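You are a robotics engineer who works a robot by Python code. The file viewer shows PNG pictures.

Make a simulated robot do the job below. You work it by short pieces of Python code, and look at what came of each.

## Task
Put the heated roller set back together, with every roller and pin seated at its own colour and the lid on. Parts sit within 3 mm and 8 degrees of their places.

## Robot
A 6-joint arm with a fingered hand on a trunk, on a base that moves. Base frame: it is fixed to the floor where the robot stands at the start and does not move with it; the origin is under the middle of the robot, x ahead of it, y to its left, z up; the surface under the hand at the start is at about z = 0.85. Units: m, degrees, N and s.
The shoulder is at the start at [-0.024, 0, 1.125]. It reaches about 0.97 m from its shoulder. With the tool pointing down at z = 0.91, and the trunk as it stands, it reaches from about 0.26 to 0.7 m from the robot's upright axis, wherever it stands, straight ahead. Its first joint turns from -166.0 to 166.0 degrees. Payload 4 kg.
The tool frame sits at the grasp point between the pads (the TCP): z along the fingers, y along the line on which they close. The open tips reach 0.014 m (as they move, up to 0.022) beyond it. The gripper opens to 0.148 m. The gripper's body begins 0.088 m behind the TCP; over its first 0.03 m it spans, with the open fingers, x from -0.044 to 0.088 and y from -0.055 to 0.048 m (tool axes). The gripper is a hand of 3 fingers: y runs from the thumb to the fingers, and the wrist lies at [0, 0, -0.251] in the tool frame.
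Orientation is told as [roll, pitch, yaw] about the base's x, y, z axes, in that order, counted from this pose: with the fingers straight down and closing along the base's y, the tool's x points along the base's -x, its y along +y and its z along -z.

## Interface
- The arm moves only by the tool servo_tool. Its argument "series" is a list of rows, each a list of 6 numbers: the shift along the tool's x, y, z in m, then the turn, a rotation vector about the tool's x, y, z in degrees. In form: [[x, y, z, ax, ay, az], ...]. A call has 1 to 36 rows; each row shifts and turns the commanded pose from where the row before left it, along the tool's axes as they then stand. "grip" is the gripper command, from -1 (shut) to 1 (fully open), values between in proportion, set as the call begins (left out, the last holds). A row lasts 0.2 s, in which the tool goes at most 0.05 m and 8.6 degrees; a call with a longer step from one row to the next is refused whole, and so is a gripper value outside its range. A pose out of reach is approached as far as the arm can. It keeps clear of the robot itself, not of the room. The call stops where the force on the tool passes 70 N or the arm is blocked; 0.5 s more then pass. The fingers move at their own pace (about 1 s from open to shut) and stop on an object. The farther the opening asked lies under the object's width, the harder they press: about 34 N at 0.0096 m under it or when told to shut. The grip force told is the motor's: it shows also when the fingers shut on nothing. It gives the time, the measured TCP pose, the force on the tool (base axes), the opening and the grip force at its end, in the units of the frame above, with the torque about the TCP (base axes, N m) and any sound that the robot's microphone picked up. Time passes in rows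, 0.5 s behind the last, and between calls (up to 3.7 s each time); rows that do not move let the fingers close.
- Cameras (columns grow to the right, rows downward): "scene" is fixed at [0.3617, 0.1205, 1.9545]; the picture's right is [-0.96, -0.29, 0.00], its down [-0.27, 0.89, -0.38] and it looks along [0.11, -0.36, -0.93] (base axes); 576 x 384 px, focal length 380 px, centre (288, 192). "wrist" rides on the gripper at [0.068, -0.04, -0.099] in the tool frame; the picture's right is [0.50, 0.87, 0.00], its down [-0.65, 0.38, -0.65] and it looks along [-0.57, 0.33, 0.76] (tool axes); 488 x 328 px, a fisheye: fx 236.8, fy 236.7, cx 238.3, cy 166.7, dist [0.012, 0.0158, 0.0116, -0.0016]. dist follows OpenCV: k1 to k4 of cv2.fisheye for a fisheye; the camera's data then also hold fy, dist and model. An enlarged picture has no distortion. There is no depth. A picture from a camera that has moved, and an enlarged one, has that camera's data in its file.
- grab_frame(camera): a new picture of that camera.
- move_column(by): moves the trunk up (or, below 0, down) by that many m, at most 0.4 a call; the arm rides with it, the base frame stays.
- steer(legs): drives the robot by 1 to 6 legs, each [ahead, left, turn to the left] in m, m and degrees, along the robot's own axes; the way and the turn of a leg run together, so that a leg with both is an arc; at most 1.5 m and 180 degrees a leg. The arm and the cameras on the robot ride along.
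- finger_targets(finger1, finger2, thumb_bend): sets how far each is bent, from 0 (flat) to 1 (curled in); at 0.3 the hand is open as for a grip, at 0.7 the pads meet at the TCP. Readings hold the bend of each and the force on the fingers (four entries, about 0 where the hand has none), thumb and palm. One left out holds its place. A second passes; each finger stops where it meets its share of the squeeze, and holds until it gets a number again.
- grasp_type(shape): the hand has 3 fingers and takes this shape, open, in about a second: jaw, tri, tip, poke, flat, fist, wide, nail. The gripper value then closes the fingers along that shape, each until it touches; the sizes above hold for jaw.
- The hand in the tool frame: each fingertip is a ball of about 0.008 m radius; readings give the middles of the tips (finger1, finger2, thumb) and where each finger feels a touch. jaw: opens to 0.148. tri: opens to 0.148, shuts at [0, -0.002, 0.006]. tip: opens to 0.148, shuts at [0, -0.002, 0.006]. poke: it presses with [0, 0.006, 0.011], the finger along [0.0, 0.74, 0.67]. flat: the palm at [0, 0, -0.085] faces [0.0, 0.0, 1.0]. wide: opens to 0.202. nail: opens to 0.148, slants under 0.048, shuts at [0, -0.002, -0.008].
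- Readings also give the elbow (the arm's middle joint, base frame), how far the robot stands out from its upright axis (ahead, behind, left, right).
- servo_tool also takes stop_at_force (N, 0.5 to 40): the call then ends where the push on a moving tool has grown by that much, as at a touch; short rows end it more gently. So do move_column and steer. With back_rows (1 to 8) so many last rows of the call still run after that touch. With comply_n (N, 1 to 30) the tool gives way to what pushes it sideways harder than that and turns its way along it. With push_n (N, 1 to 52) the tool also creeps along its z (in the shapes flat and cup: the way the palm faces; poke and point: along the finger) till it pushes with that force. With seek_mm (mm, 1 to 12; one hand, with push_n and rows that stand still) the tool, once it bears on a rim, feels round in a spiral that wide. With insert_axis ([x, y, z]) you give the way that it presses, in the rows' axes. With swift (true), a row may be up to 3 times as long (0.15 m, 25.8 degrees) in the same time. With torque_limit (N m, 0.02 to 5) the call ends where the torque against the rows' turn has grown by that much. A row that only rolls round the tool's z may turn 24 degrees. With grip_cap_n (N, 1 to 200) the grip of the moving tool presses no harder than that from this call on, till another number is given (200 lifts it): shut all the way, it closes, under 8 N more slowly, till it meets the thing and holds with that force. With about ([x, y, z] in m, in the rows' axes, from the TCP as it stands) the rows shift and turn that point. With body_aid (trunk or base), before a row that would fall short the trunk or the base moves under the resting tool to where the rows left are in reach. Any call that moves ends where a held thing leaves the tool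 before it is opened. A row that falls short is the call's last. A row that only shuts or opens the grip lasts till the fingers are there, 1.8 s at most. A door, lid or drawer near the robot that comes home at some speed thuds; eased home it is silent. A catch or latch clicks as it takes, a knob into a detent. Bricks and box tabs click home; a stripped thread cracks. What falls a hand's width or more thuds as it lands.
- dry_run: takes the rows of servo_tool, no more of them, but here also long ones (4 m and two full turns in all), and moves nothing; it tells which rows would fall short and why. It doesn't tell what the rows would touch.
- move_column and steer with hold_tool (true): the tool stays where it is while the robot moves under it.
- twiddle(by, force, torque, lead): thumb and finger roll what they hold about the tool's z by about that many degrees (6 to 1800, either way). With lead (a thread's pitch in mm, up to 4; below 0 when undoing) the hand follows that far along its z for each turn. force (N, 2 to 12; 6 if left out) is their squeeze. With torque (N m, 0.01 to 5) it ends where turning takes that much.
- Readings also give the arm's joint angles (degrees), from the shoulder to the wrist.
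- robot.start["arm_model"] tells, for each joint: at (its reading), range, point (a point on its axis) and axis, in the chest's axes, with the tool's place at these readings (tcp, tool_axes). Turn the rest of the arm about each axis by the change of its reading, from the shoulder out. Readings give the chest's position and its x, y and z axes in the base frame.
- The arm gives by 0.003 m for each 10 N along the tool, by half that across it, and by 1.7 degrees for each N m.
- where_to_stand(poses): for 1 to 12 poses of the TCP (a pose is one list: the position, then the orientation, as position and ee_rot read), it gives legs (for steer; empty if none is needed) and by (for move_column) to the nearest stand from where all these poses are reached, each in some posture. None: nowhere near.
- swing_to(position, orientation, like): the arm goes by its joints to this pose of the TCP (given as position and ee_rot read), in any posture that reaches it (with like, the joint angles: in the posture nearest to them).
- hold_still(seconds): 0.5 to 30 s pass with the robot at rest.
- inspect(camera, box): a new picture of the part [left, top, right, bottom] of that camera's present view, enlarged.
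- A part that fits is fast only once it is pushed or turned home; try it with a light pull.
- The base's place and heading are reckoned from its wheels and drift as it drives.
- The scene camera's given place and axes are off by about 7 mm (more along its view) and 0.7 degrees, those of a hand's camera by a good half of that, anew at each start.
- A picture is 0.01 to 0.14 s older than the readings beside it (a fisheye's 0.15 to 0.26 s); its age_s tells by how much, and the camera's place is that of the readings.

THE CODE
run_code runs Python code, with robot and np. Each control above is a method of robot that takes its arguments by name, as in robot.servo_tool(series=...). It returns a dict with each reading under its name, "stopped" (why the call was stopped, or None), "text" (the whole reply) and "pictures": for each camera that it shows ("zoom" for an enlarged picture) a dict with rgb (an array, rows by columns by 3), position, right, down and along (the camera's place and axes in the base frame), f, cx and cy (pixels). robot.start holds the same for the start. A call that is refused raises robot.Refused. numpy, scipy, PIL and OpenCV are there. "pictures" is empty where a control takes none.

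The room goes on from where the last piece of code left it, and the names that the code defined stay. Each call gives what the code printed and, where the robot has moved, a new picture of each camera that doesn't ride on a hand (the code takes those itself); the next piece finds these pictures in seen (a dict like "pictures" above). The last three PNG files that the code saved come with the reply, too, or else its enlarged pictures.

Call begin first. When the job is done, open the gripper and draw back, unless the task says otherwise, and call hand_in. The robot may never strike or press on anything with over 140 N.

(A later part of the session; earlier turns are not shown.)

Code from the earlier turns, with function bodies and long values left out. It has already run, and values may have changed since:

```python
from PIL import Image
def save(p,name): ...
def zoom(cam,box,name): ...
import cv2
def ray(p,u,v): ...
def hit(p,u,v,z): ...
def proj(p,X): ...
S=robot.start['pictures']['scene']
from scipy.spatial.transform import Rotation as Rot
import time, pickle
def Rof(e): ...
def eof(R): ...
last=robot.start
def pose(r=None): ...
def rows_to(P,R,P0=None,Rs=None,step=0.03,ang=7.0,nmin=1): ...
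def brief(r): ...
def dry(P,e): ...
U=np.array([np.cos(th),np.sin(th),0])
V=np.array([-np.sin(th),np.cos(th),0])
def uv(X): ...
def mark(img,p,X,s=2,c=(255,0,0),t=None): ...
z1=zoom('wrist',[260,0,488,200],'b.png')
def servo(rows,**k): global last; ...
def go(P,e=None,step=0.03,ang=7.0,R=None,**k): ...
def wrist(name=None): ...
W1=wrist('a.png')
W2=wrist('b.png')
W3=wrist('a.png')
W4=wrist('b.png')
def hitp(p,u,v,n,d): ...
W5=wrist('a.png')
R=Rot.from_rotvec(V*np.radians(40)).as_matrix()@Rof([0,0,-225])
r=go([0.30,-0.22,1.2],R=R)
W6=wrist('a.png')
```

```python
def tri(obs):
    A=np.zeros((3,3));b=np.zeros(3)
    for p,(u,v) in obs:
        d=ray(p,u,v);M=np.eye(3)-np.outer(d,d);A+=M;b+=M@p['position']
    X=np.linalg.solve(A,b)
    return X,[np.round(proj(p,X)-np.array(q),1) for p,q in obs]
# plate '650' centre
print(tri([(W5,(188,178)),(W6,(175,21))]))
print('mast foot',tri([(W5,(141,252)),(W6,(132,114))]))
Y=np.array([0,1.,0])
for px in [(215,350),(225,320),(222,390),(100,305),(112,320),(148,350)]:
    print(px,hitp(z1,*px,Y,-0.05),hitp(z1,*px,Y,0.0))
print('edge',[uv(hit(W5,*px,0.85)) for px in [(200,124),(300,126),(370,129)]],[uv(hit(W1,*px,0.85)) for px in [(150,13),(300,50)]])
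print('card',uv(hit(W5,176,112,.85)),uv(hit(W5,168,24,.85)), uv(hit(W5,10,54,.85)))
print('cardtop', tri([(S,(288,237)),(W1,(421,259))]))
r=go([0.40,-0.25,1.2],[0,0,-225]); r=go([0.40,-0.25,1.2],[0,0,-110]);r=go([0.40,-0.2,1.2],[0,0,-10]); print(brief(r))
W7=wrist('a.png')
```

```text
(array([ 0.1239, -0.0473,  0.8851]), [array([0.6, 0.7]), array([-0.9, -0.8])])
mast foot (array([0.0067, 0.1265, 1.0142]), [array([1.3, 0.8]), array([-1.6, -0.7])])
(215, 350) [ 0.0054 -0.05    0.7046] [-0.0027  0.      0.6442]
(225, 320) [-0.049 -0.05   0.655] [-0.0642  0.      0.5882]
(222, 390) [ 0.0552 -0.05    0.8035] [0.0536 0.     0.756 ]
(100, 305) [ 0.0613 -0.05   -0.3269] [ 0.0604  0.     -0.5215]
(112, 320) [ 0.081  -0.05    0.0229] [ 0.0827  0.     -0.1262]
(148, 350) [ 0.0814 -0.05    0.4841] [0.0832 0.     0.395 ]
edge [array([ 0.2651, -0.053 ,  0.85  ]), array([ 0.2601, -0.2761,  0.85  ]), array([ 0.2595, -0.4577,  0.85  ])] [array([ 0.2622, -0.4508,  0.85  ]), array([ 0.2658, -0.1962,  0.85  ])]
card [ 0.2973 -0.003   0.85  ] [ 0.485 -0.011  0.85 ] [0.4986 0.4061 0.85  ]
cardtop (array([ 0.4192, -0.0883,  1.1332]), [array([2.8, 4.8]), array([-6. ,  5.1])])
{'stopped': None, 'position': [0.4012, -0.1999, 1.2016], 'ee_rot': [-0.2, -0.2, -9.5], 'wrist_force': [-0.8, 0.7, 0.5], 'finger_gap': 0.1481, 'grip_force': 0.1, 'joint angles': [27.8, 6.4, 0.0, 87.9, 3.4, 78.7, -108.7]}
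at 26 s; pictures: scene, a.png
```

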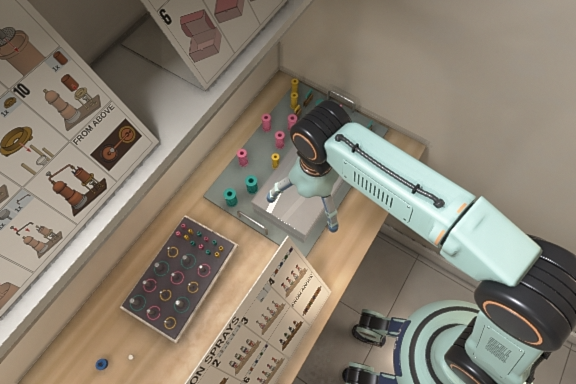

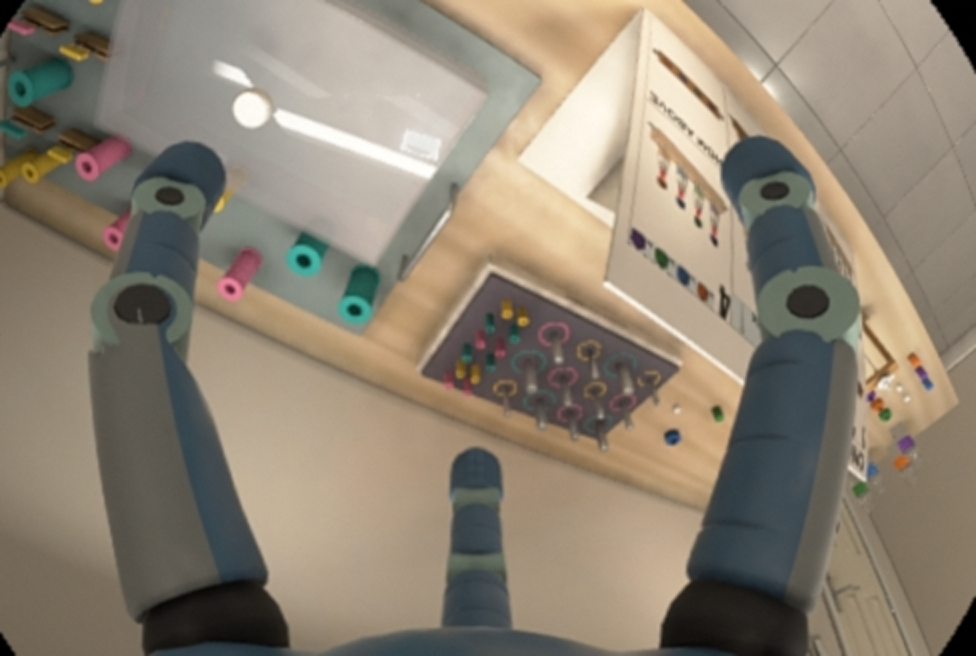

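```python
def T(obs):
    X,e=tri(obs); return uv(X),e
print('cardtop',T([(S,(288,237)),(W7,(303,143))]))
print('cardfoot',T([(S,(332,290)),(W7,(322,5)),(W5,(176,112))]))
print('knob',T([(S,(306,174)),(W7,(126,53)),(W2,(266,116)),(W5,(310,7)),(W1,(237,198))]))
print('teal',T([(S,(229.5,194.5)),(W7,(177,154)),(W4,(281,49)),(W1,(279,236))]))
print('y far',T([(S,(294.5,82)),(W4,(42,93)),(W3,(60,47))]))
print('base c',T([(S,(238,245)),(W7,(245,133)),(W2,(387,33))]))
print('base c',T([(S,(186,216)),(W7,(209,186)),(W2,(422,101)),(W4,(330,66))]))
AM=robot.start['arm_model']
def fk(q,cp,ca):
    # returns joint points (7) , tcp, R in base frame
    R=np.eye(3);t=np.zeros(3);pts=[]
    for i in range(7):
        p=np.array(AM['point'][i]);a=np.array(AM['axis'][i],float)
        pts.append(R@p+t)
        if np.linalg.norm(a)==0: continue
        a/=np.linalg.norm(a)
        Ri=Rot.from_rotvec(a*np.radians(q[i]-AM['at'][i])).as_matrix()
        t=R@(p-Ri@p)+t; R=R@Ri
    pts.append(R@np.array(AM['tcp'])+t)
    C=np.array(ca).T
    return np.array(pts)@C.T+np.array(cp), C@R@np.array(AM['tool_axes']).T
pts,Rt=fk(last['joint angles'],last['chest position'],last['chest axes'])
print(pts,eof(Rt),last['position'],last['ee_rot'],last['elbow'])
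```

```text
cardtop (array([0.4489, 0.0031, 1.0914]), [array([-1.2, -1.3]), array([ 2.8, -2.3])])
cardfoot (array([0.2878, 0.0031, 0.8189]), [array([ 2. , -0.8]), array([3.5, 2.3]), array([ 1. , -2.6])])
knob (array([ 0.5224, -0.2342,  0.9569]), [array([ 2.3, -5.9]), array([ 3.7, -3.1]), array([ 4.5, -2.6]), array([-2. , -3.1]), array([ 2.1, -1.3])])
teal (array([ 0.6998, -0.0729,  0.9034]), [array([-0.4, -5.2]), array([ 0.1, -1.1]), array([ 6.6, -1.8]), array([ 1.4, -1.6])])
y far (array([ 0.7103, -0.4913,  0.9567]), [array([ 4. , -2.6]), array([3.1, 4. ]), array([ 4.9, -4.5])])
base c (array([0.6039, 0.0406, 0.8329]), [array([-1.1, -1.8]), array([ 0.4, -3.3]), array([ 2.7, -1.3])])
base c (array([0.7896, 0.0457, 0.8532]), [array([-0.9, -4.2]), array([-2.9, -2.7]), array([ 3.3, -2.5]), array([ 4.7, -2.4])])
[[-0.0461 -0.0006  0.9589]
 [-0.024  -0.0006  1.1249]
 [ 0.0017 -0.0064  1.2341]
 [ 0.0944 -0.0377  1.4803]
 [ 0.1975 -0.0905  1.4963]
 [ 0.4007 -0.1997  1.4515]
 [ 0.4009 -0.2002  1.3815]
 [ 0.4014 -0.2012  1.2009]] [-0.2778 -0.2247 -9.5396] [0.4012, -0.1999, 1.2016] [-0.2, -0.2, -9.5] [0.0948, -0.0387, 1.479]
at 26 s; pictures: none, as the robot has not moved
```

```python
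def steer(legs,**k):
    global last
    t0=last['time_s']
    last=robot.steer(legs=legs,**k)
    print('steer',legs,last['stopped'],last['robot x, y, heading'],'dt',round(last['time_s']-t0,2),last['position'],last['ee_rot'])
    return last
def hold(s=0.5):
    global last
    last=robot.hold_still(seconds=s); return last
r=go([0.36,-0.15,1.2],[0,0,-90]); hold()
r=steer([[0,0,-14.6]]); print(r['text'])
r=steer([[-0.03,0,0]])
r=steer([[0.03,0,0]])
r=steer([[0.03,0,0]]); print(r['text'])
```

```text
steer [[0, 0, -14.6]] None [-0.0007, -0.0019, -14.9] dt 1.3 [0.3101, -0.235, 1.1997] [-0.1, 0.0, -105.4]
time_s: 30.5
position: [0.3101, -0.235, 1.1997]
ee_rot: [-0.1, 0.0, -105.4]
wrist_force: [0.4, 0.3, -1.6]
torque: [0.0, 0.05, 0.01]
finger_gap: 0.1481
grip_force: 0.0
shape: jaw
bend: [0.3, 0.3, 0.3]
finger forces: [0.0, 0.1, 0.0, 0.0, 0.0, 0.0]
fingertips: [[0.0712, 0.0415, 0.0063], [-0.0709, 0.0409, 0.0062], [-0.0001, -0.082, 0.006]]
joint angles: [23.6, -2.4, 0.0, 99.3, 3.1, 76.2, -23.7]
elbow: [0.04, -0.0208, 1.4953]
trunk travel left (down, up): [-0.275, 0.042]
robot x, y, heading: [-0.0007, -0.0019, -14.9]
stands out: [0.414, 0.278, 0.359, 0.26]
chest position: [-0.0526, 0.0135, 1.1291]
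chest axes: [[0.9583, -0.2535, -0.1322], [0.2557, 0.9668, 0.0001], [0.1278, -0.0339, 0.9912]]
steer [[-0.03, 0, 0]] None [-0.0308, 0.009, -14.7] dt 1.2 [0.2813, -0.2285, 1.2] [-0.1, -0.1, -105.3]
steer [[0.03, 0, 0]] None [0.0002, 0.0003, -14.9] dt 1.2 [0.313, -0.2358, 1.1982] [-0.2, 0.0, -105.3]
steer [[0.03, 0, 0]] stopped in leg 1: the robot was blocked (the scanner: something stands in the base's way); the commanded pose is now the measured one [0.012, -0.0026, -14.4] dt 2.7 [0.3262, -0.239, 1.1985] [-0.1, -0.1, -105.3]
time_s: 35.6
position: [0.3262, -0.239, 1.1985]
ee_rot: [-0.1, -0.1, -105.3]
wrist_force: [0.5, -0.1, 0.3]
torque: [-0.03, -0.02, 0.03]
finger_gap: 0.1481
grip_force: 0.0
shape: jaw
bend: [0.3, 0.3, 0.3]
finger forces: [0.0, 0.1, 0.0, 0.1, 0.0, 0.1]
fingertips: [[0.0712, 0.0415, 0.0063], [-0.0709, 0.0409, 0.0062], [-0.0001, -0.082, 0.006]]
joint angles: [23.6, -2.5, 0.0, 99.3, 3.1, 76.2, -23.7]
elbow: [0.058, -0.0245, 1.4941]
trunk travel left (down, up): [-0.275, 0.042]
robot x, y, heading: [0.012, -0.0026, -14.4]
stands out: [0.414, 0.278, 0.36, 0.26]
chest position: [-0.0365, 0.0088, 1.1301]
chest axes: [[0.9586, -0.2522, -0.1322], [0.2545, 0.9671, 0.0], [0.1279, -0.0336, 0.9912]]
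stops so far: 1
stopped in leg 1: the robot was blocked (the scanner: something stands in the base's way); the commanded pose is now the measured one
at 36 s; pictures: scene
```

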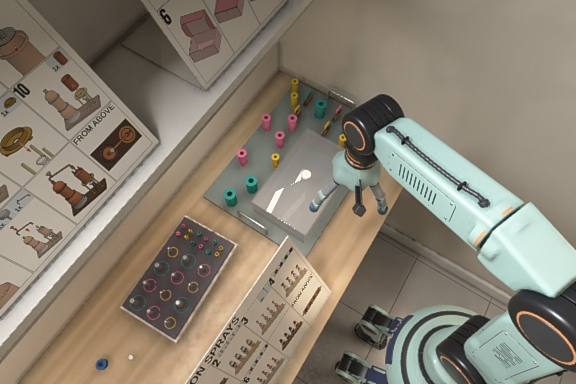

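```python
def col(by,**k):
    global last
    last=robot.move_column(by=by,**k)
    C=np.array(last['chest axes']).T; sh=np.array(last['chest position'])+C@np.array([0.03,0,0])
    print('col',by,last['stopped'],'shoulder',uv(sh),'pitch',np.degrees(np.arcsin(-C[2,0])).round(1),last['trunk travel left (down, up)'],last['position'],last['stands out'])
    return last
col(0.04,hold_tool=True);col(-0.08,hold_tool=True);col(-0.05,hold_tool=True);col(0.09,hold_tool=True)
Z=[0.]*6
for g in (0.5,0,-0.3,-0.5,-0.6,-0.7,-0.8,-0.9,-1):
    r=servo([Z]*3,grip=g); print(g,r['finger_gap'],r['bend'],r['fingertips'],r['grip_force'])
    if g==-0.5: wrist('a.png'); zoom('scene',[300,130,410,230],'b.png')
wrist('c.png')
```

```text
col 0.04 None shoulder [ 0.0075 -0.0006  1.167 ] pitch 4.1 [-0.315, 0.002] [0.3256, -0.2395, 1.1993] [0.412, 0.26, 0.36, 0.26]
col -0.08 None shoulder [-0.0179 -0.0001  1.0832] pitch 9.4 [-0.235, 0.082] [0.3253, -0.2389, 1.2013] [0.413, 0.299, 0.36, 0.26]
col -0.05 None shoulder [-0.0219 -0.      1.0344] pitch 10.6 [-0.185, 0.132] [0.3246, -0.239, 1.2002] [0.414, 0.311, 0.36, 0.26]
col 0.09 None shoulder [-0.0098  0.0003  1.1221] pitch 7.7 [-0.275, 0.042] [0.3255, -0.2384, 1.1976] [0.413, 0.28, 0.36, 0.26]
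0.5 0.1097 [0.4, 0.4, 0.41] [[0.0539, 0.0315, 0.0063], [-0.0552, 0.0323, 0.0063], [0.0004, -0.0634, 0.0058]] 0.1
0 0.0733 [0.5, 0.5, 0.5] [[0.0383, 0.0227, 0.0062], [-0.0386, 0.0216, 0.006], [-0.0003, -0.0453, 0.0062]] 0.1
-0.3 0.0515 [0.56, 0.56, 0.56] [[0.0295, 0.0167, 0.0064], [-0.0291, 0.0172, 0.0065], [0.0003, -0.0339, 0.006]] 0.1
-0.5 0.0359 [0.6, 0.6, 0.6] [[0.0223, 0.0127, 0.006], [-0.0233, 0.0132, 0.0055], [0.0001, -0.0262, 0.0066]] 0.0
-0.6 0.0304 [0.63, 0.62, 0.62] [[0.0196, 0.0116, 0.0048], [-0.0186, 0.0113, 0.006], [-0.0004, -0.0213, 0.0049]] 0.1
-0.7 0.0225 [0.65, 0.65, 0.64] [[0.0163, 0.0091, 0.0049], [-0.0164, 0.0096, 0.0062], [0.0, -0.0186, 0.0061]] 0.0
-0.8 0.0151 [0.67, 0.66, 0.66] [[0.013, 0.0061, 0.0061], [-0.0127, 0.0064, 0.0059], [-0.0005, -0.0148, 0.0062]] 0.0
-0.9 0.0071 [0.69, 0.68, 0.68] [[0.0098, 0.0068, 0.005], [-0.01, 0.0057, 0.0052], [-0.0003, -0.0114, 0.0057]] 0.1
-1 0.0001 [0.71, 0.71, 0.7] [[0.0046, 0.0036, 0.0047], [-0.0049, 0.003, 0.0056], [0.0004, -0.0036, 0.0058]] 34.1
at 56 s; pictures: scene, a.png, b.png, c.png
```

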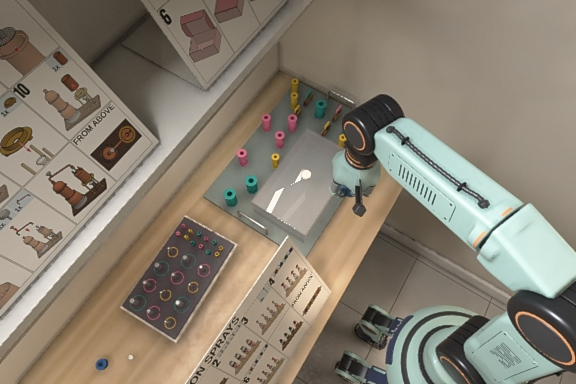

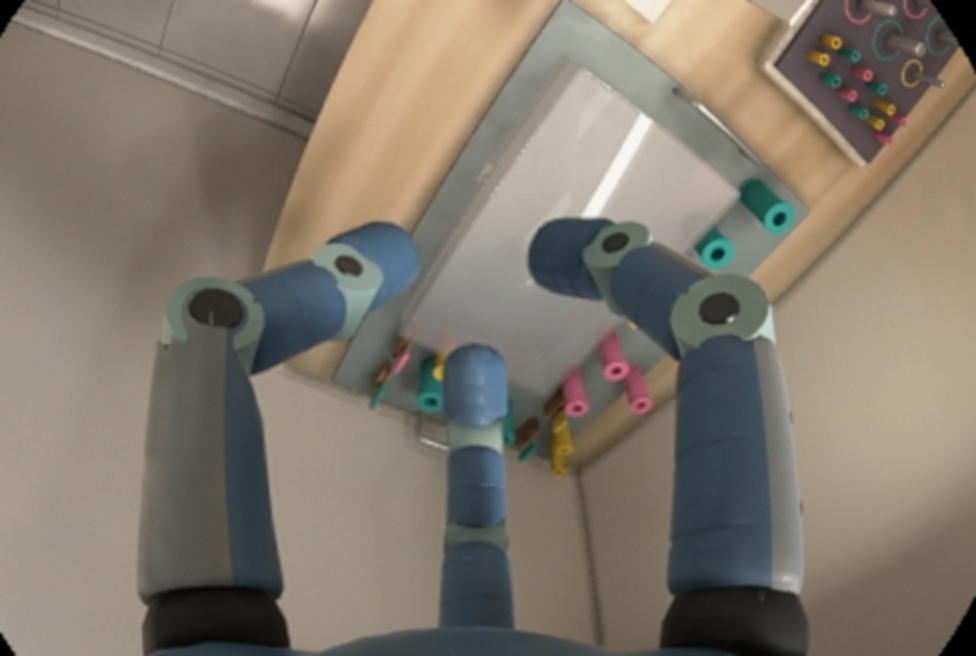

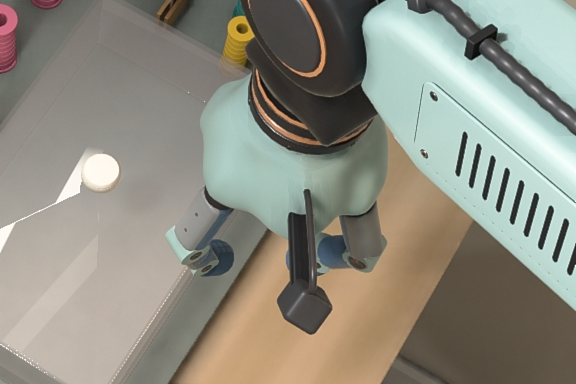

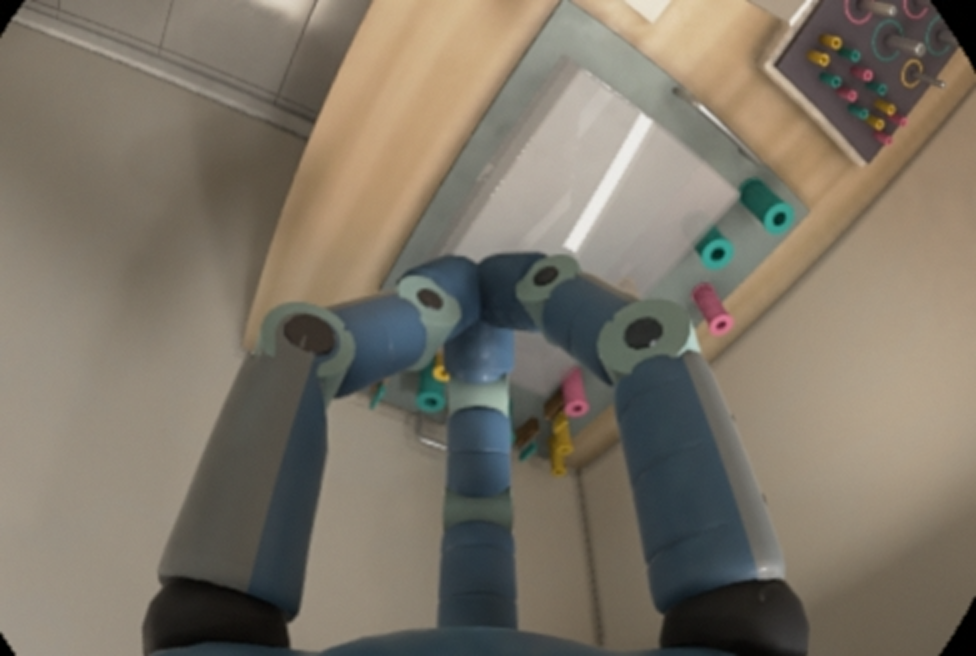

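```python
def B(u,v,z): return u*U+v*V+np.array([0,0,z])
Zv=np.array([0,0,1.])
def Rtool(yaw,tilt=0,az=None):
    # yaw about base z; tilt: fingers lean toward azimuth az (deg, base frame)
    R=Rof([0,0,yaw])
    if tilt:
        a=np.radians(-14.6 if az is None else az); ax=np.array([np.sin(a),-np.cos(a),0])
        R=Rot.from_rotvec(ax*np.radians(tilt)).as_matrix()@R
    return R
def look(p0,X,half,cam='wrist'):
    q=proj(p0,X); Wd,Hd=(488,328) if cam=='wrist' else (576,384)
    box=[max(0,q[0]-half),max(0,q[1]-half),min(Wd,q[0]+half),min(Hd,q[1]+half)]
    return robot.inspect(camera=cam,box=[int(round(b)) for b in box])['pictures']['zoom']
servo([Z]*3,grip=1)
col(0.04)
r=go(B(0.55,-0.33,1.06),R=Rtool(-110)); hold(); print(brief(last))
W=wrist('a.png')
t=time.time(); z1=look(W,B(0.55,-0.5,0.89),60); save(z1,'b.png'); print(time.time()-t)
print({k:v for k,v in z1.items() if k!='rgb'})
z2=look(W,B(0.68,-0.3,0.91),50); save(z2,'c.png')
```

```text
col 0.04 None shoulder [0.0065 0.0003 1.1681] pitch 4.0 [-0.315, 0.002] [0.3233, -0.2383, 1.2383] [0.411, 0.26, 0.36, 0.26]
{'stopped': None, 'position': [0.4526, -0.4584, 1.0567], 'ee_rot': [-0.2, 0.3, -109.9], 'wrist_force': [-0.7, 0.0, 0.4], 'finger_gap': 0.1479, 'grip_force': 0.1, 'joint angles': [31.7, 43.9, 0.0, 63.1, 2.5, 69.8, -27.3]}
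1.7767560482025146
{'position': array([ 0.4396, -0.382 ,  1.1567]), 'right': array([0.9845, 0.1757, 0.0003]), 'down': array([ 0.1334, -0.7482,  0.6499]), 'along': array([ 0.1144, -0.6397, -0.76  ]), 'f': 877.3, 'cx': 446.1, 'cy': 238.2, 'age_s': 0.159}
at 62 s; pictures: scene, a.png, b.png, c.png
```

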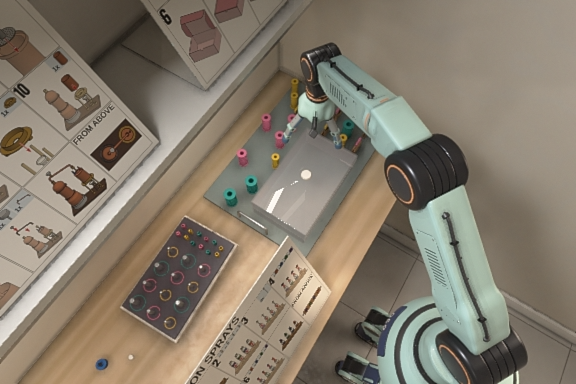

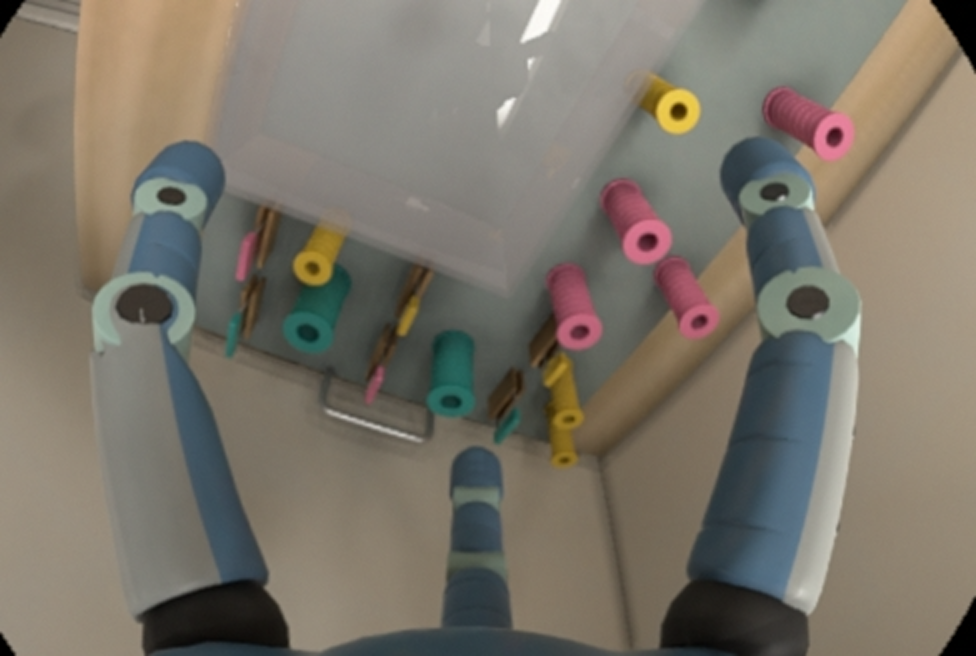

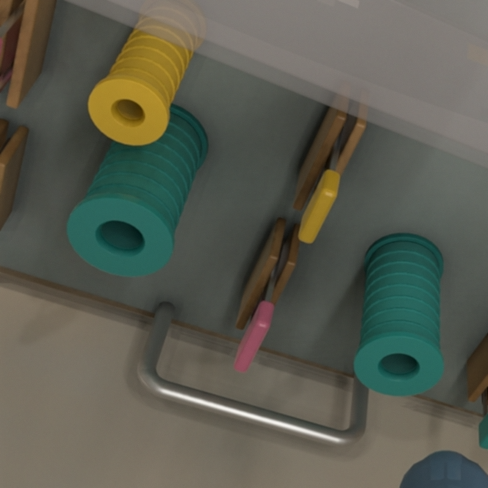

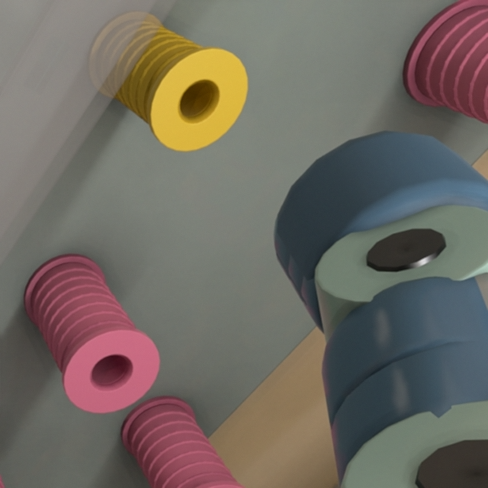

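```python
from scipy.optimize import least_squares
RNG=np.array(AM['range'])
IDX=[0,1,3,4,5,6]
def ik(P,R,q0=None,cp=None,ca=None):
    q=np.array(last['joint angles'] if q0 is None else q0,float)
    cp=last['chest position'] if cp is None else cp; ca=last['chest axes'] if ca is None else ca
    def f(x):
        qq=q.copy();qq[IDX]=x;pts,Rt=fk(qq,cp,ca)
        return np.r_[pts[-1]-P,0.3*Rot.from_matrix(Rt@R.T).as_rotvec()]
    lo=RNG[IDX,0].copy();hi=RNG[IDX,1].copy()
    x0=np.clip(q[IDX],lo+.1,hi-.1)
    s=least_squares(f,x0,bounds=(lo,hi),x_scale=50,xtol=1e-6,ftol=1e-8)
    q[IDX]=s.x
    return q,np.linalg.norm(s.fun)
def boxd(X,lo,hi): return np.linalg.norm(np.maximum(0,np.maximum(np.array(lo)-X,X-np.array(hi))),axis=-1)
VW=-0.575; UW=0.835
def clear(q,cp=None,ca=None,off=np.zeros(3)):
    cp=last['chest position'] if cp is None else cp; ca=last['chest axes'] if ca is None else ca
    pts,Rt=fk(q,cp,ca); tcp=pts[-1]
    sp=[]
    for a,b,r0,r1 in [(pts[1],pts[3],.075,.085),(pts[3],pts[5],.085,.065),(pts[5],tcp-Rt[:,2]*0.11,.06,.056)]:
        for t in np.linspace(0,1,12): sp.append((a+(b-a)*t,r0+(r1-r0)*t))
    sp.append((tcp+Rt@np.array([0.068,-0.04,-0.105]),.025))
    X=np.array([uv(s[0]) for s in sp])+off;r=np.array([s[1] for s in sp])
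    d={}
    d['shelf']=(boxd(X,[0.615,-1,1.385],[1,2,2])-r).min()
    d['side']=(X[:,1]-VW-r).min(); d['back']=(UW-X[:,0]-r).min()
    d['card']=min((boxd(X,[0.29+0.16*t,-0.005,0.85],[0.46,0.6,0.85+0.245*t])-r).min() for t in np.linspace(0,1,8))
    return {k:round(float(v),3) for k,v in d.items()}
def check(P,R,q0=None):
    P0,Rs=pose(); q=np.array(last['joint angles'],float)
    if q0 is not None:
        q=np.array(q0); pts,Rs=fk(q,last['chest position'],last['chest axes']); P0=pts[-1]
    rv=Rot.from_matrix(Rs.T@R).as_rotvec(); worst=None; em=0
    for t in np.linspace(0.2,1,5):
        q,e=ik(P0+(P-P0)*t,Rs@Rot.from_rotvec(rv*t).as_matrix(),q); c=clear(q); em=max(em,e)
        worst=c if worst is None else {k:min(worst[k],c[k]) for k in c}
    return q,round(em,4),worst
CP=[(0.60,-0.20,1.03,-135,0,0),(0.60,-0.20,1.03,-70,0,0),(0.66,-0.12,1.03,-130,15,-14),(0.72,-0.2,1.03,-135,25,-14),(0.68,-0.25,1.03,-45,20,-14),
(0.58,-0.30,1.03,-45,20,-104),(0.60,-0.18,1.03,-45,20,75),(0.58,-0.30,1.03,0,0,0),(0.57,-0.35,1.03,35,0,0),(0.55,-0.30,1.03,-90,0,0),(0.58,-0.30,1.03,-180,0,0),(0.56,-0.36,1.03,-220,0,0)]
q=None
for c in CP:
    q,e,w=check(B(*c[:3]),Rtool(*c[3:]),q); print(c,q.round(0),e,w)
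```

```text
(0.6, -0.2, 1.03, -135, 0, 0) [19. 43.  0. 70.  1. 64. 11.] 0.0 {'shelf': 0.033, 'side': 0.205, 'back': 0.17, 'card': 0.161}
(0.6, -0.2, 1.03, -70, 0, 0) [ 19.  43.   0.  70.   1.  64. -54.] 0.0 {'shelf': 0.036, 'side': 0.31, 'back': 0.17, 'card': 0.141}
(0.66, -0.12, 1.03, -130, 15, -14) [12. 39.  0. 78.  6. 45. 10.] 0.0 {'shelf': 0.036, 'side': 0.32, 'back': 0.147, 'card': 0.125}
(0.72, -0.2, 1.03, -135, 25, -14) [18. 46.  0. 66. 14. 40.  3.] 0.0 {'shelf': 0.045, 'side': 0.309, 'back': 0.105, 'card': 0.162}
(0.68, -0.25, 1.03, -45, 20, -14) [ 23.  46.   0.  66.  13.  47. -90.] 0.0 {'shelf': 0.052, 'side': 0.259, 'back': 0.112, 'card': 0.195}
(0.58, -0.3, 1.03, -45, 20, -104) [ 21.  41.   0.  75. -21.  54. -69.] 0.0 {'shelf': 0.048, 'side': 0.257, 'back': 0.149, 'card': 0.205}
(0.6, -0.18, 1.03, -45, 20, 75) [ 24.  48.   0.  62.  21.  76. -91.] 0.0 {'shelf': 0.041, 'side': 0.244, 'back': 0.171, 'card': 0.197}
(0.58, -0.3, 1.03, 0, 0, 0) [  28.   47.    0.   62.    2.   67. -133.] 0.0 {'shelf': 0.042, 'side': 0.194, 'back': 0.169, 'card': 0.215}
(0.57, -0.35, 1.03, 35, 0, 0) [  32.   50.    0.   56.    2.   71. -172.] 0.0027 {'shelf': 0.046, 'side': 0.124, 'back': 0.192, 'card': 0.244}
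(0.55, -0.3, 1.03, -90, 0, 0) [ 29.  42.   0.  71.   2.  63. -45.] 0.0 {'shelf': 0.05, 'side': 0.146, 'back': 0.203, 'card': 0.22}
(0.58, -0.3, 1.03, -180, 0, 0) [28. 47.  0. 62.  2. 67. 47.] 0.0 {'shelf': 0.045, 'side': 0.21, 'back': 0.174, 'card': 0.211}
(0.56, -0.36, 1.03, -220, 0, 0) [33. 49.  0. 57.  2. 70. 81.] 0.0 {'shelf': 0.046, 'side': 0.15, 'back': 0.168, 'card': 0.246}
at 62 s; pictures: none, as the robot has not moved
```

```python
def tiles(boxes):
    return [robot.inspect(camera='wrist',box=b)['pictures']['zoom'] for b in boxes]
def mv(P,R,step=0.03,ang=7.0,verbose=True,minclear=0.012,**k):
    q,e,w=check(P,R)
    if e>0.002 or min(w.values())<minclear: raise RuntimeError(f'no go {q.round(0)} {e} {w}')
    r=go(P,R=R,step=step,ang=ang,**k)
    return r
CAL=[]
def calview():
    hold(0.5)
    W=wrist(); CAL.append(dict(W=W,r={k:v for k,v in last.items() if k!='pictures'},T=tiles([[100,0,250,150],[230,0,380,150],[100,120,250,270],[230,120,380,270]])))
    return W
calview()
mv(B(0.60,-0.20,1.04),Rtool(-135)); W=calview(); print(brief(last)); save(W,'a.png')
mv(B(0.52,-0.16,1.05),Rtool(-90)); W=calview(); print(brief(last)); save(W,'b.png')
mv(B(0.50,-0.30,1.05),Rtool(-20)); W=calview(); print(brief(last)); save(W,'c.png')
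```

```text
{'stopped': None, 'position': [0.5311, -0.3474, 1.0431], 'ee_rot': [0.2, 0.0, -135.0], 'wrist_force': [0.3, 0.1, 0.4], 'finger_gap': 0.1479, 'grip_force': 0.1, 'joint angles': [19.0, 41.7, 0.0, 68.8, 1.2, 65.3, 10.7]}
{'stopped': None, 'position': [0.4618, -0.281, 1.0506], 'ee_rot': [0.1, -0.1, -90.1], 'wrist_force': [-0.5, -0.1, -0.7], 'finger_gap': 0.1479, 'grip_force': 0.1, 'joint angles': [17.1, 27.4, 0.0, 93.7, 1.3, 54.9, -32.4]}
{'stopped': None, 'position': [0.4084, -0.4169, 1.0493], 'ee_rot': [0.2, 0.2, -20.2], 'wrist_force': [0.1, -0.3, 0.9], 'finger_gap': 0.1479, 'grip_force': 0.0, 'joint angles': [32.1, 34.3, 0.0, 82.4, 2.7, 60.2, -118.1]}
at 70 s; pictures: scene, a.png, b.png, c.png
```

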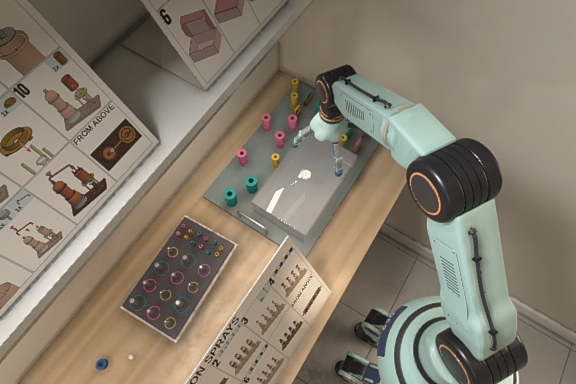

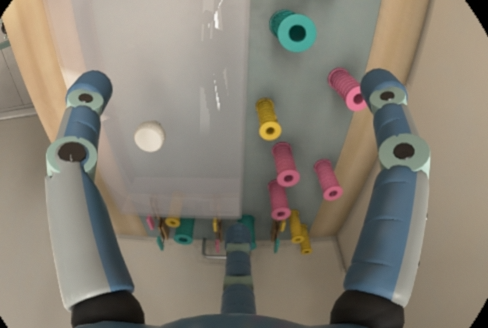

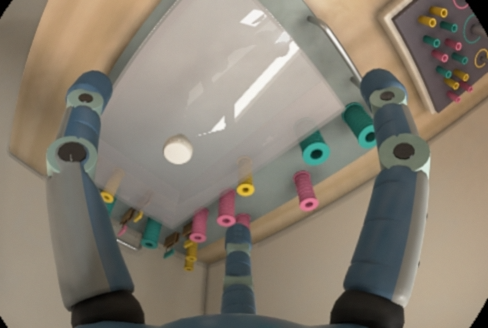

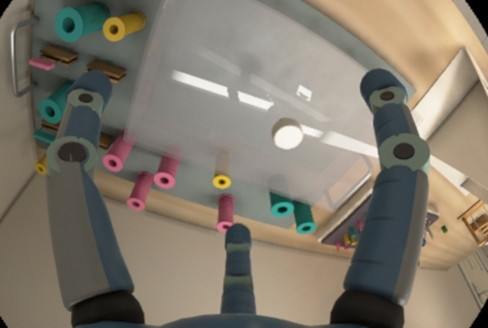

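```python
Ws=[c['W'] for c in CAL]
print('knob',T([(Ws[1],(148,138)),(Ws[2],(177,153)),(Ws[3],(288,136))]))
man={'Y1':[(339,55.5),(270,130),(246,189),(222,182)],
'P1':[(323.5,121),(288,178),(226,220),(164,181)],
'P2':[(290,166),(281,214),(198,239),(113,163)],
'P3':[(350,160),(332,194),None,(136,205)],
'P4':[(417,68),None,(308,204),(226,226)],
'T1':[None,(296,33),(316,154),(281,210)],
'T2':[None,None,(369,137),(305,228)],
'Y2':[(157,134),(173,223),(107,198),(114,30)],
'T3':[(154,166),(184,239),None,(66,23)],
'T4':[(225.5,200),None,(150,243),(49,112)],
'Y3':[(284,209),(298,238),None,None],
'Y4':[(282,230),(306,250),(190,267),(42,169)]}
RO={}
for k,v in man.items():
    X,e=tri([(Ws[i],q) for i,q in enumerate(v) if q]); RO[k]=X; print(k,uv(X),np.abs(e).max())
save(CAL[1]['T'][1],'a.png'); save(CAL[2]['T'][2],'b.png'); save(CAL[2]['T'][3],'c.png')
```

```text
knob (array([ 0.5173, -0.2425,  0.9653]), [array([0.9, 0.8]), array([-0.3, -0.8]), array([0.7, 0.3])])
Y1 [ 0.637  -0.2622  0.9223] 0.7
P1 [ 0.6667 -0.3355  0.923 ] 1.0
P2 [ 0.6662 -0.4107  0.9249] 0.9
P3 [ 0.7373 -0.3665  0.9255] 1.1
P4 [ 0.7291 -0.2187  0.9236] 1.1
T1 [ 0.6556 -0.1571  0.9222] 1.5
T2 [ 0.6851 -0.0899  0.9212] 0.4
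Y2 [ 0.4948 -0.4335  0.9251] 0.6
T3 [ 0.5016 -0.4924  0.9193] 1.3
T4 [ 0.6182 -0.5118  0.9203] 1.5
Y3 [ 0.7105 -0.494   0.9184] 0.3
Y4 [ 0.7373 -0.5406  0.9209] 1.2
at 70 s; pictures: a.png, b.png, c.png
```

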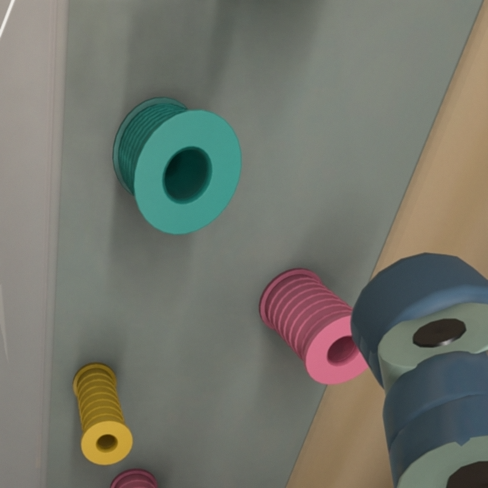

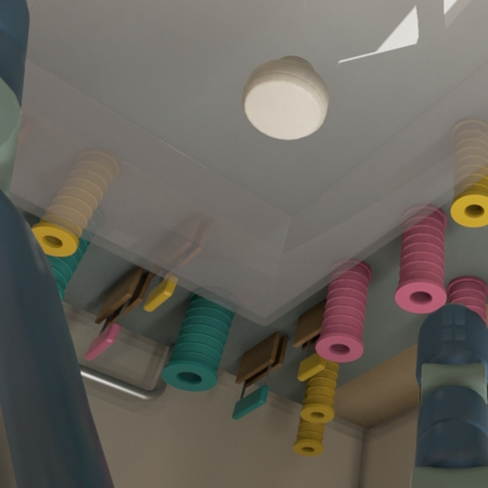

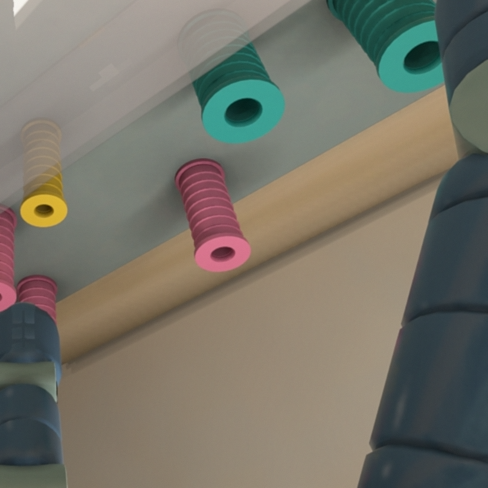

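```python
CP=[(0.58,-0.32,1.04,15,0,0),(0.60,-0.18,1.05,-45,20,75),(0.70,-0.25,1.04,-45,20,-14),(0.72,-0.2,1.04,-135,25,-14),(0.62,-0.34,1.05,-100,20,-104),(0.58,-0.32,1.04,-180,0,0),(0.55,-0.37,1.04,-220,0,0)]
for c in CP:
    try:
        mv(B(*c[:3]),Rtool(*c[3:])); W=calview(); print(c,brief(last))
    except RuntimeError as ex: print(c,ex)
im=[c['W']['rgb'] for c in CAL[4:]]
while len(im)%2: im.append(im[0]*0)
Image.fromarray(np.vstack([np.hstack(im[i:i+2]) for i in range(0,len(im),2)])).save('a.png')
```

```text
(0.58, -0.32, 1.04, 15, 0, 0) {'stopped': None, 'position': [0.4799, -0.4559, 1.0407], 'ee_rot': [-0.4, 0.1, 15.4], 'wrist_force': [0.3, -0.4, -0.1], 'finger_gap': 0.1479, 'grip_force': 0.1, 'joint angles': [29.6, 47.6, 0.0, 58.8, 1.8, 69.8, -150.2]}
(0.6, -0.18, 1.05, -45, 20, 75) {'stopped': None, 'position': [0.5372, -0.3271, 1.0491], 'ee_rot': [17.9, 9.9, -43.7], 'wrist_force': [0.3, -0.9, -0.3], 'finger_gap': 0.1479, 'grip_force': 0.0, 'joint angles': [24.5, 47.2, 0.0, 60.4, 20.7, 78.0, -90.1]}
(0.7, -0.25, 1.04, -45, 20, -14) {'stopped': None, 'position': [0.6151, -0.4183, 1.0394], 'ee_rot': [10.5, -17.2, -46.4], 'wrist_force': [-0.1, -0.5, -0.2], 'finger_gap': 0.1479, 'grip_force': 0.0, 'joint angles': [22.6, 48.4, 0.0, 59.5, 12.0, 50.3, -88.5]}
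(0.72, -0.2, 1.04, -135, 25, -14) {'stopped': None, 'position': [0.6458, -0.3753, 1.0403], 'ee_rot': [21.5, 12.3, -132.7], 'wrist_force': [0.2, 0.2, -0.6], 'finger_gap': 0.1479, 'grip_force': 0.0, 'joint angles': [18.5, 45.7, 0.0, 65.8, 13.4, 41.9, 4.1]}
(0.62, -0.34, 1.05, -100, 20, -104) {'stopped': None, 'position': [0.5136, -0.4855, 1.0507], 'ee_rot': [-1.2, -19.9, -99.9], 'wrist_force': [0.4, 0.6, -0.5], 'finger_gap': 0.1479, 'grip_force': 0.0, 'joint angles': [22.9, 49.0, 0.0, 56.3, -18.5, 63.8, -20.1]}
(0.58, -0.32, 1.04, -180, 0, 0) {'stopped': None, 'position': [0.4798, -0.4561, 1.0407], 'ee_rot': [-0.2, -0.1, 179.8], 'wrist_force': [0.1, 0.3, -0.6], 'finger_gap': 0.1479, 'grip_force': 0.1, 'joint angles': [29.7, 48.0, 0.0, 57.9, 2.2, 70.7, 45.1]}
(0.55, -0.37, 1.04, -220, 0, 0) {'stopped': None, 'position': [0.4402, -0.4956, 1.0402], 'ee_rot': [0.0, 0.0, 140.3], 'wrist_force': [-0.7, -0.5, 0.1], 'finger_gap': 0.1479, 'grip_force': 0.0, 'joint angles': [34.5, 48.2, 0.0, 58.0, 2.4, 70.4, 79.8]}
at 88 s; pictures: scene, a.png
```

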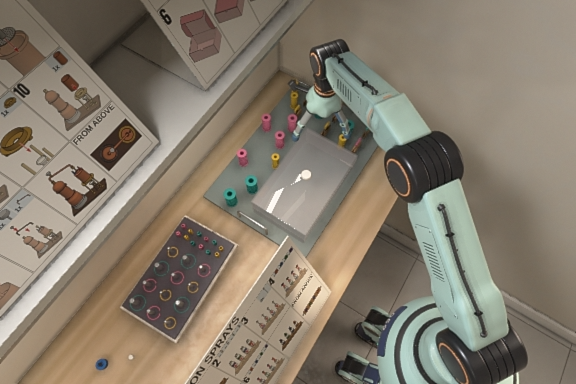

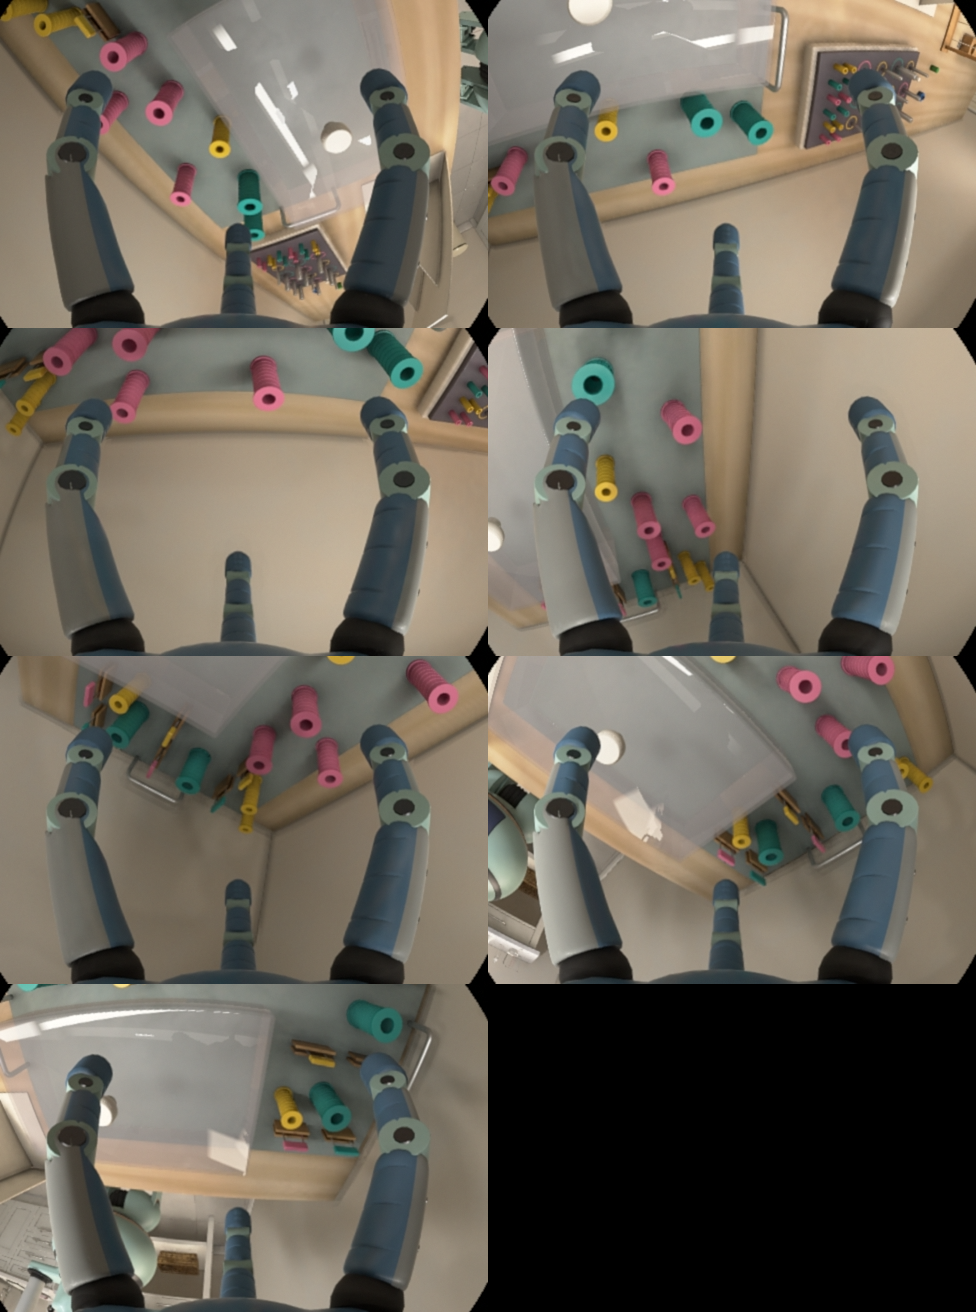

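```python
from scipy import ndimage as ndi
def ortho(p,X,half=0.025,res=0.0002,e1=None,e2=None):
    e1=np.array([1.,0,0]) if e1 is None else e1; e2=np.array([0,1.,0]) if e2 is None else e2
    h1,h2=(half,half) if np.isscalar(half) else half
    a=np.arange(-round(h1/res),round(h1/res)+1)*res; b=np.arange(-round(h2/res),round(h2/res)+1)*res
    G=X+a[None,:,None]*e1+b[:,None,None]*e2
    q=proj(p,G).astype(np.float32)
    im=cv2.remap(p['rgb'],q[...,0],q[...,1],cv2.INTER_CUBIC,borderMode=cv2.BORDER_CONSTANT)
    H,Wd=p['rgb'].shape[:2]
    ok=(q[...,0]>1)&(q[...,0]<Wd-2)&(q[...,1]>1)&(q[...,1]<H-2)
    return im,ok
def inside(p,X,m=10):
    q=proj(p,X);H,Wd=p['rgb'].shape[:2]
    return (X-p['position'])@p['along']>0 and m<q[0]<Wd-m and m<q[1]<H-m
def sheet(ims,n,name):
    ims=list(ims)
    while len(ims)%n: ims.append(ims[0]*0)
    Image.fromarray(np.vstack([np.hstack(ims[i:i+n]) for i in range(0,len(ims),n)])).save(name)
ims=[]
for ci,ti,k in [(1,1,'T1'),(1,1,'Y1'),(1,3,'P1'),(0,1,'P1'),(0,1,'Y1'),(0,2,'T3')]:
    im,ok=ortho(CAL[ci]['T'][ti],RO[k],res=0.000125); im=im.copy()
    for t in range(-20,21,5): cv2.line(im,(200+t*8,197),(200+t*8,203),(255,255,255),1); cv2.line(im,(197,200+t*8),(203,200+t*8),(255,255,255),1)
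    ims.append(im)
sheet(ims,3,'a.png')
```

```text
at 88 s; pictures: a.png
```

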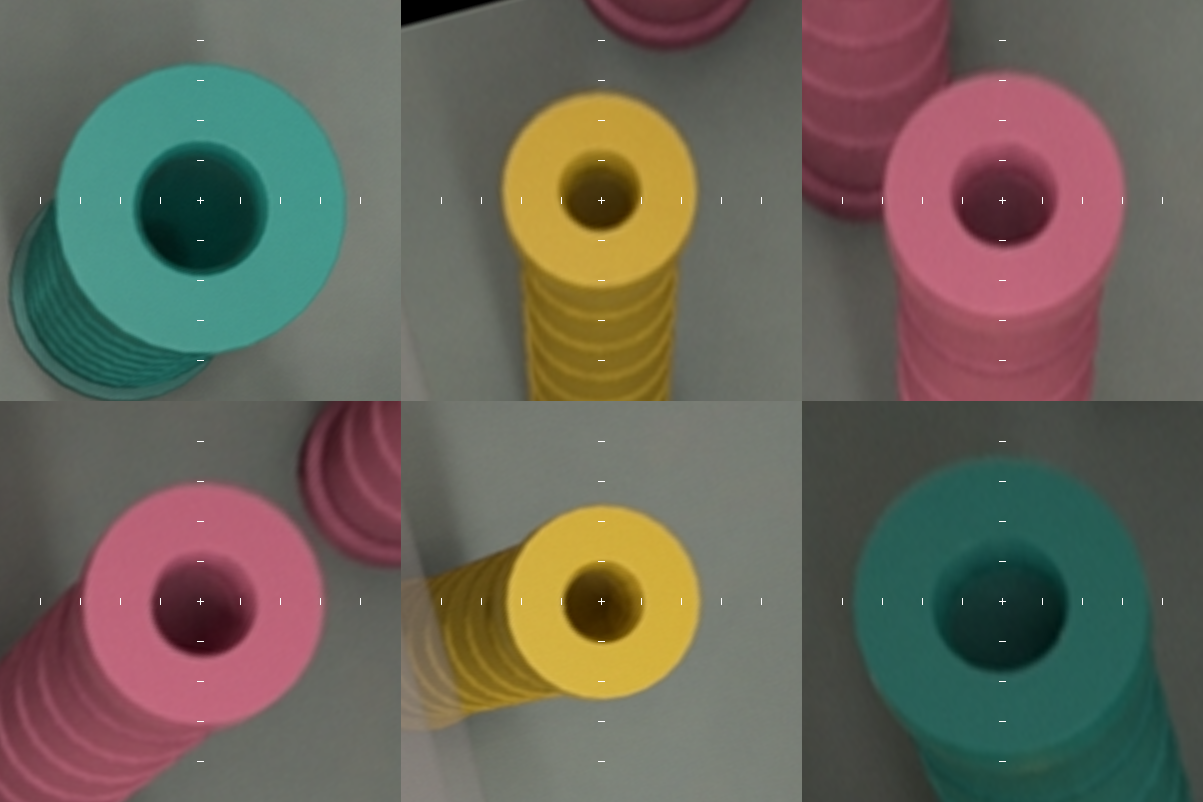

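```python
RAD={'Y':0.012,'P':0.015,'T':0.018}; RIN={'Y':0.005,'P':0.0065,'T':0.0082}
def fitcircle(p,X,r,search=0.004,res=0.0001,e1=None,e2=None,r2=None,band=0.0009,fixr=False,sig=2.0):
    e1=np.array([1.,0,0]) if e1 is None else e1; e2=np.array([0,1.,0]) if e2 is None else e2
    half=r+search+0.002
    im,ok=ortho(p,X,half,res,e1,e2); c0=(im.shape[0]-1)/2
    f=np.sqrt(im.astype(np.float32)+4)
    gx=np.stack([ndi.gaussian_filter(f[...,i],sig,order=(0,1)) for i in range(3)],-1)
    gy=np.stack([ndi.gaussian_filter(f[...,i],sig,order=(1,0)) for i in range(3)],-1)
    okk=ndi.binary_erosion(ok,iterations=6); gx*=okk[...,None]; gy*=okk[...,None]
    A=np.linspace(0,2*np.pi,90,endpoint=False); ca,sa=np.cos(A),np.sin(A)
    s=np.arange(-search,search+1e-9,res*2)/res
    sc=0
    for rr,wt in [(r,1.0)]+([(r2,0.5)] if r2 else []):
        xs=np.round(c0+s[None,:,None]+ca*rr/res).astype(int); ys=np.round(c0+s[:,None,None]+sa*rr/res).astype(int)
        g=np.linalg.norm(gx[ys,xs]*ca[:,None]+gy[ys,xs]*sa[:,None],axis=-1)
        sc=sc+wt*np.sqrt(g).mean(-1)
    iy,ix=np.unravel_index(sc.argmax(),sc.shape); c=np.array([c0+s[ix],c0+s[iy],r/res])
    for it in range(2):
        d=np.arange(-band,band+1e-9,res/2)/res
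        xs=c[0]+ca[:,None]*(c[2]+d); ys=c[1]+sa[:,None]*(c[2]+d)
        g=np.sqrt(sum((ndi.map_coordinates(gx[...,i],[ys,xs],order=1)*ca[:,None]+ndi.map_coordinates(gy[...,i],[ys,xs],order=1)*sa[:,None])**2 for i in range(3)))
        j=g.argmax(1); gm=g.max(1); good=(j>0)&(j<len(d)-1)&(gm>0.15*np.percentile(gm,80))
        if good.sum()<20: return None
        px=xs[np.arange(90),j][good];py=ys[np.arange(90),j][good]
        fr=lambda v: np.hypot(px-v[0],py-v[1])-(r/res if fixr else v[2])
        so=least_squares(fr,c,loss='cauchy',f_scale=0.0001/res*1.2); c=so.x
        if fixr: c[2]=r/res
    inl=(np.abs(so.fun)<0.00025/res).sum()/90
    C=X+e1*(c[0]-c0)*res+e2*(c[1]-c0)*res
    return dict(C=C,r=c[2]*res,inl=inl,px=proj(p,C),im=im,c=c)
def vis(f,size=200):
    im=f['im'].copy();c=f['c']
    for a in np.linspace(0,2*np.pi,24,endpoint=False): cv2.circle(im,(int(round(c[0]+c[2]*np.cos(a))),int(round(c[1]+c[2]*np.sin(a)))),2,(255,255,255),-1)
    cv2.circle(im,(int(round(c[0])),int(round(c[1]))),2,(255,255,255),-1)
    return cv2.resize(im,(size,size),interpolation=cv2.INTER_AREA)
OBS=[];ims=[]
for ci,c in enumerate(CAL):
    for k,X in RO.items():
        best=None
        for ti,p in enumerate(c['T']):
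            if not all(inside(p,X+d*RAD[k[0]]*0.9,3) for d in (U,-U,V,-V)): continue
            if -ray(p,*proj(p,X))[2]<0.55: continue
            f=fitcircle(p,X,RAD[k[0]],r2=RIN[k[0]])
            if f and f['inl']>0.72 and abs(f['r']-RAD[k[0]])<0.0007 and (best is None or f['inl']>best[2]['inl']): best=(ci,k,f,p)
        if best: OBS.append(best); ims.append(vis(best[2],110))
print(len(OBS)); sheet(ims,10,'a.png')
for o in OBS: print(o[0],o[1],round(o[2]['r']*1000,2),round(o[2]['inl'],2),end=' | ')
```

```text
49
0 Y1 12.03 1.0 | 0 P1 15.04 0.98 | 0 P2 14.99 0.93 | 0 P3 14.86 0.96 | 0 Y2 12.13 0.88 | 0 Y3 12.39 0.86 | 1 Y1 12.13 1.0 | 1 P1 15.12 1.0 | 1 P2 15.12 0.92 | 1 P3 14.89 0.98 | 1 T1 18.08 1.0 | 1 Y2 12.23 0.81 | 2 Y1 12.15 1.0 | 2 P1 15.18 0.78 | 2 P4 15.03 0.96 | 2 T1 17.93 0.89 | 3 Y1 12.1 1.0 | 3 P1 15.14 0.99 | 3 P2 15.05 0.92 | 3 P3 15.06 0.83 | 3 Y2 11.97 0.9 | 4 Y1 12.11 1.0 | 4 P1 15.1 1.0 | 4 P2 14.98 0.96 | 4 P4 15.09 0.76 | 4 T1 18.18 0.9 | 5 Y1 12.11 1.0 | 5 P4 15.01 0.96 | 5 T1 18.06 0.94 | 5 T2 18.04 0.89 | 6 P1 15.17 0.82 | 6 P3 15.01 0.77 | 6 P4 14.96 1.0 | 7 Y1 12.11 1.0 | 7 P1 15.18 0.96 | 7 P2 15.24 0.83 | 7 P3 14.98 0.96 | 7 P4 14.99 0.93 | 8 P1 14.94 0.88 | 8 P3 14.71 0.96 | 8 Y2 12.08 0.89 | 8 T4 18.1 0.82 | 8 Y3 12.42 0.74 | 9 P1 14.99 0.96 | 9 Y2 12.07 0.92 | 9 T3 18.53 0.78 | 9 T4 18.11 0.83 | 10 Y2 11.98 0.93 | 10 T3 18.31 0.87 |
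at 88 s; pictures: a.png
```

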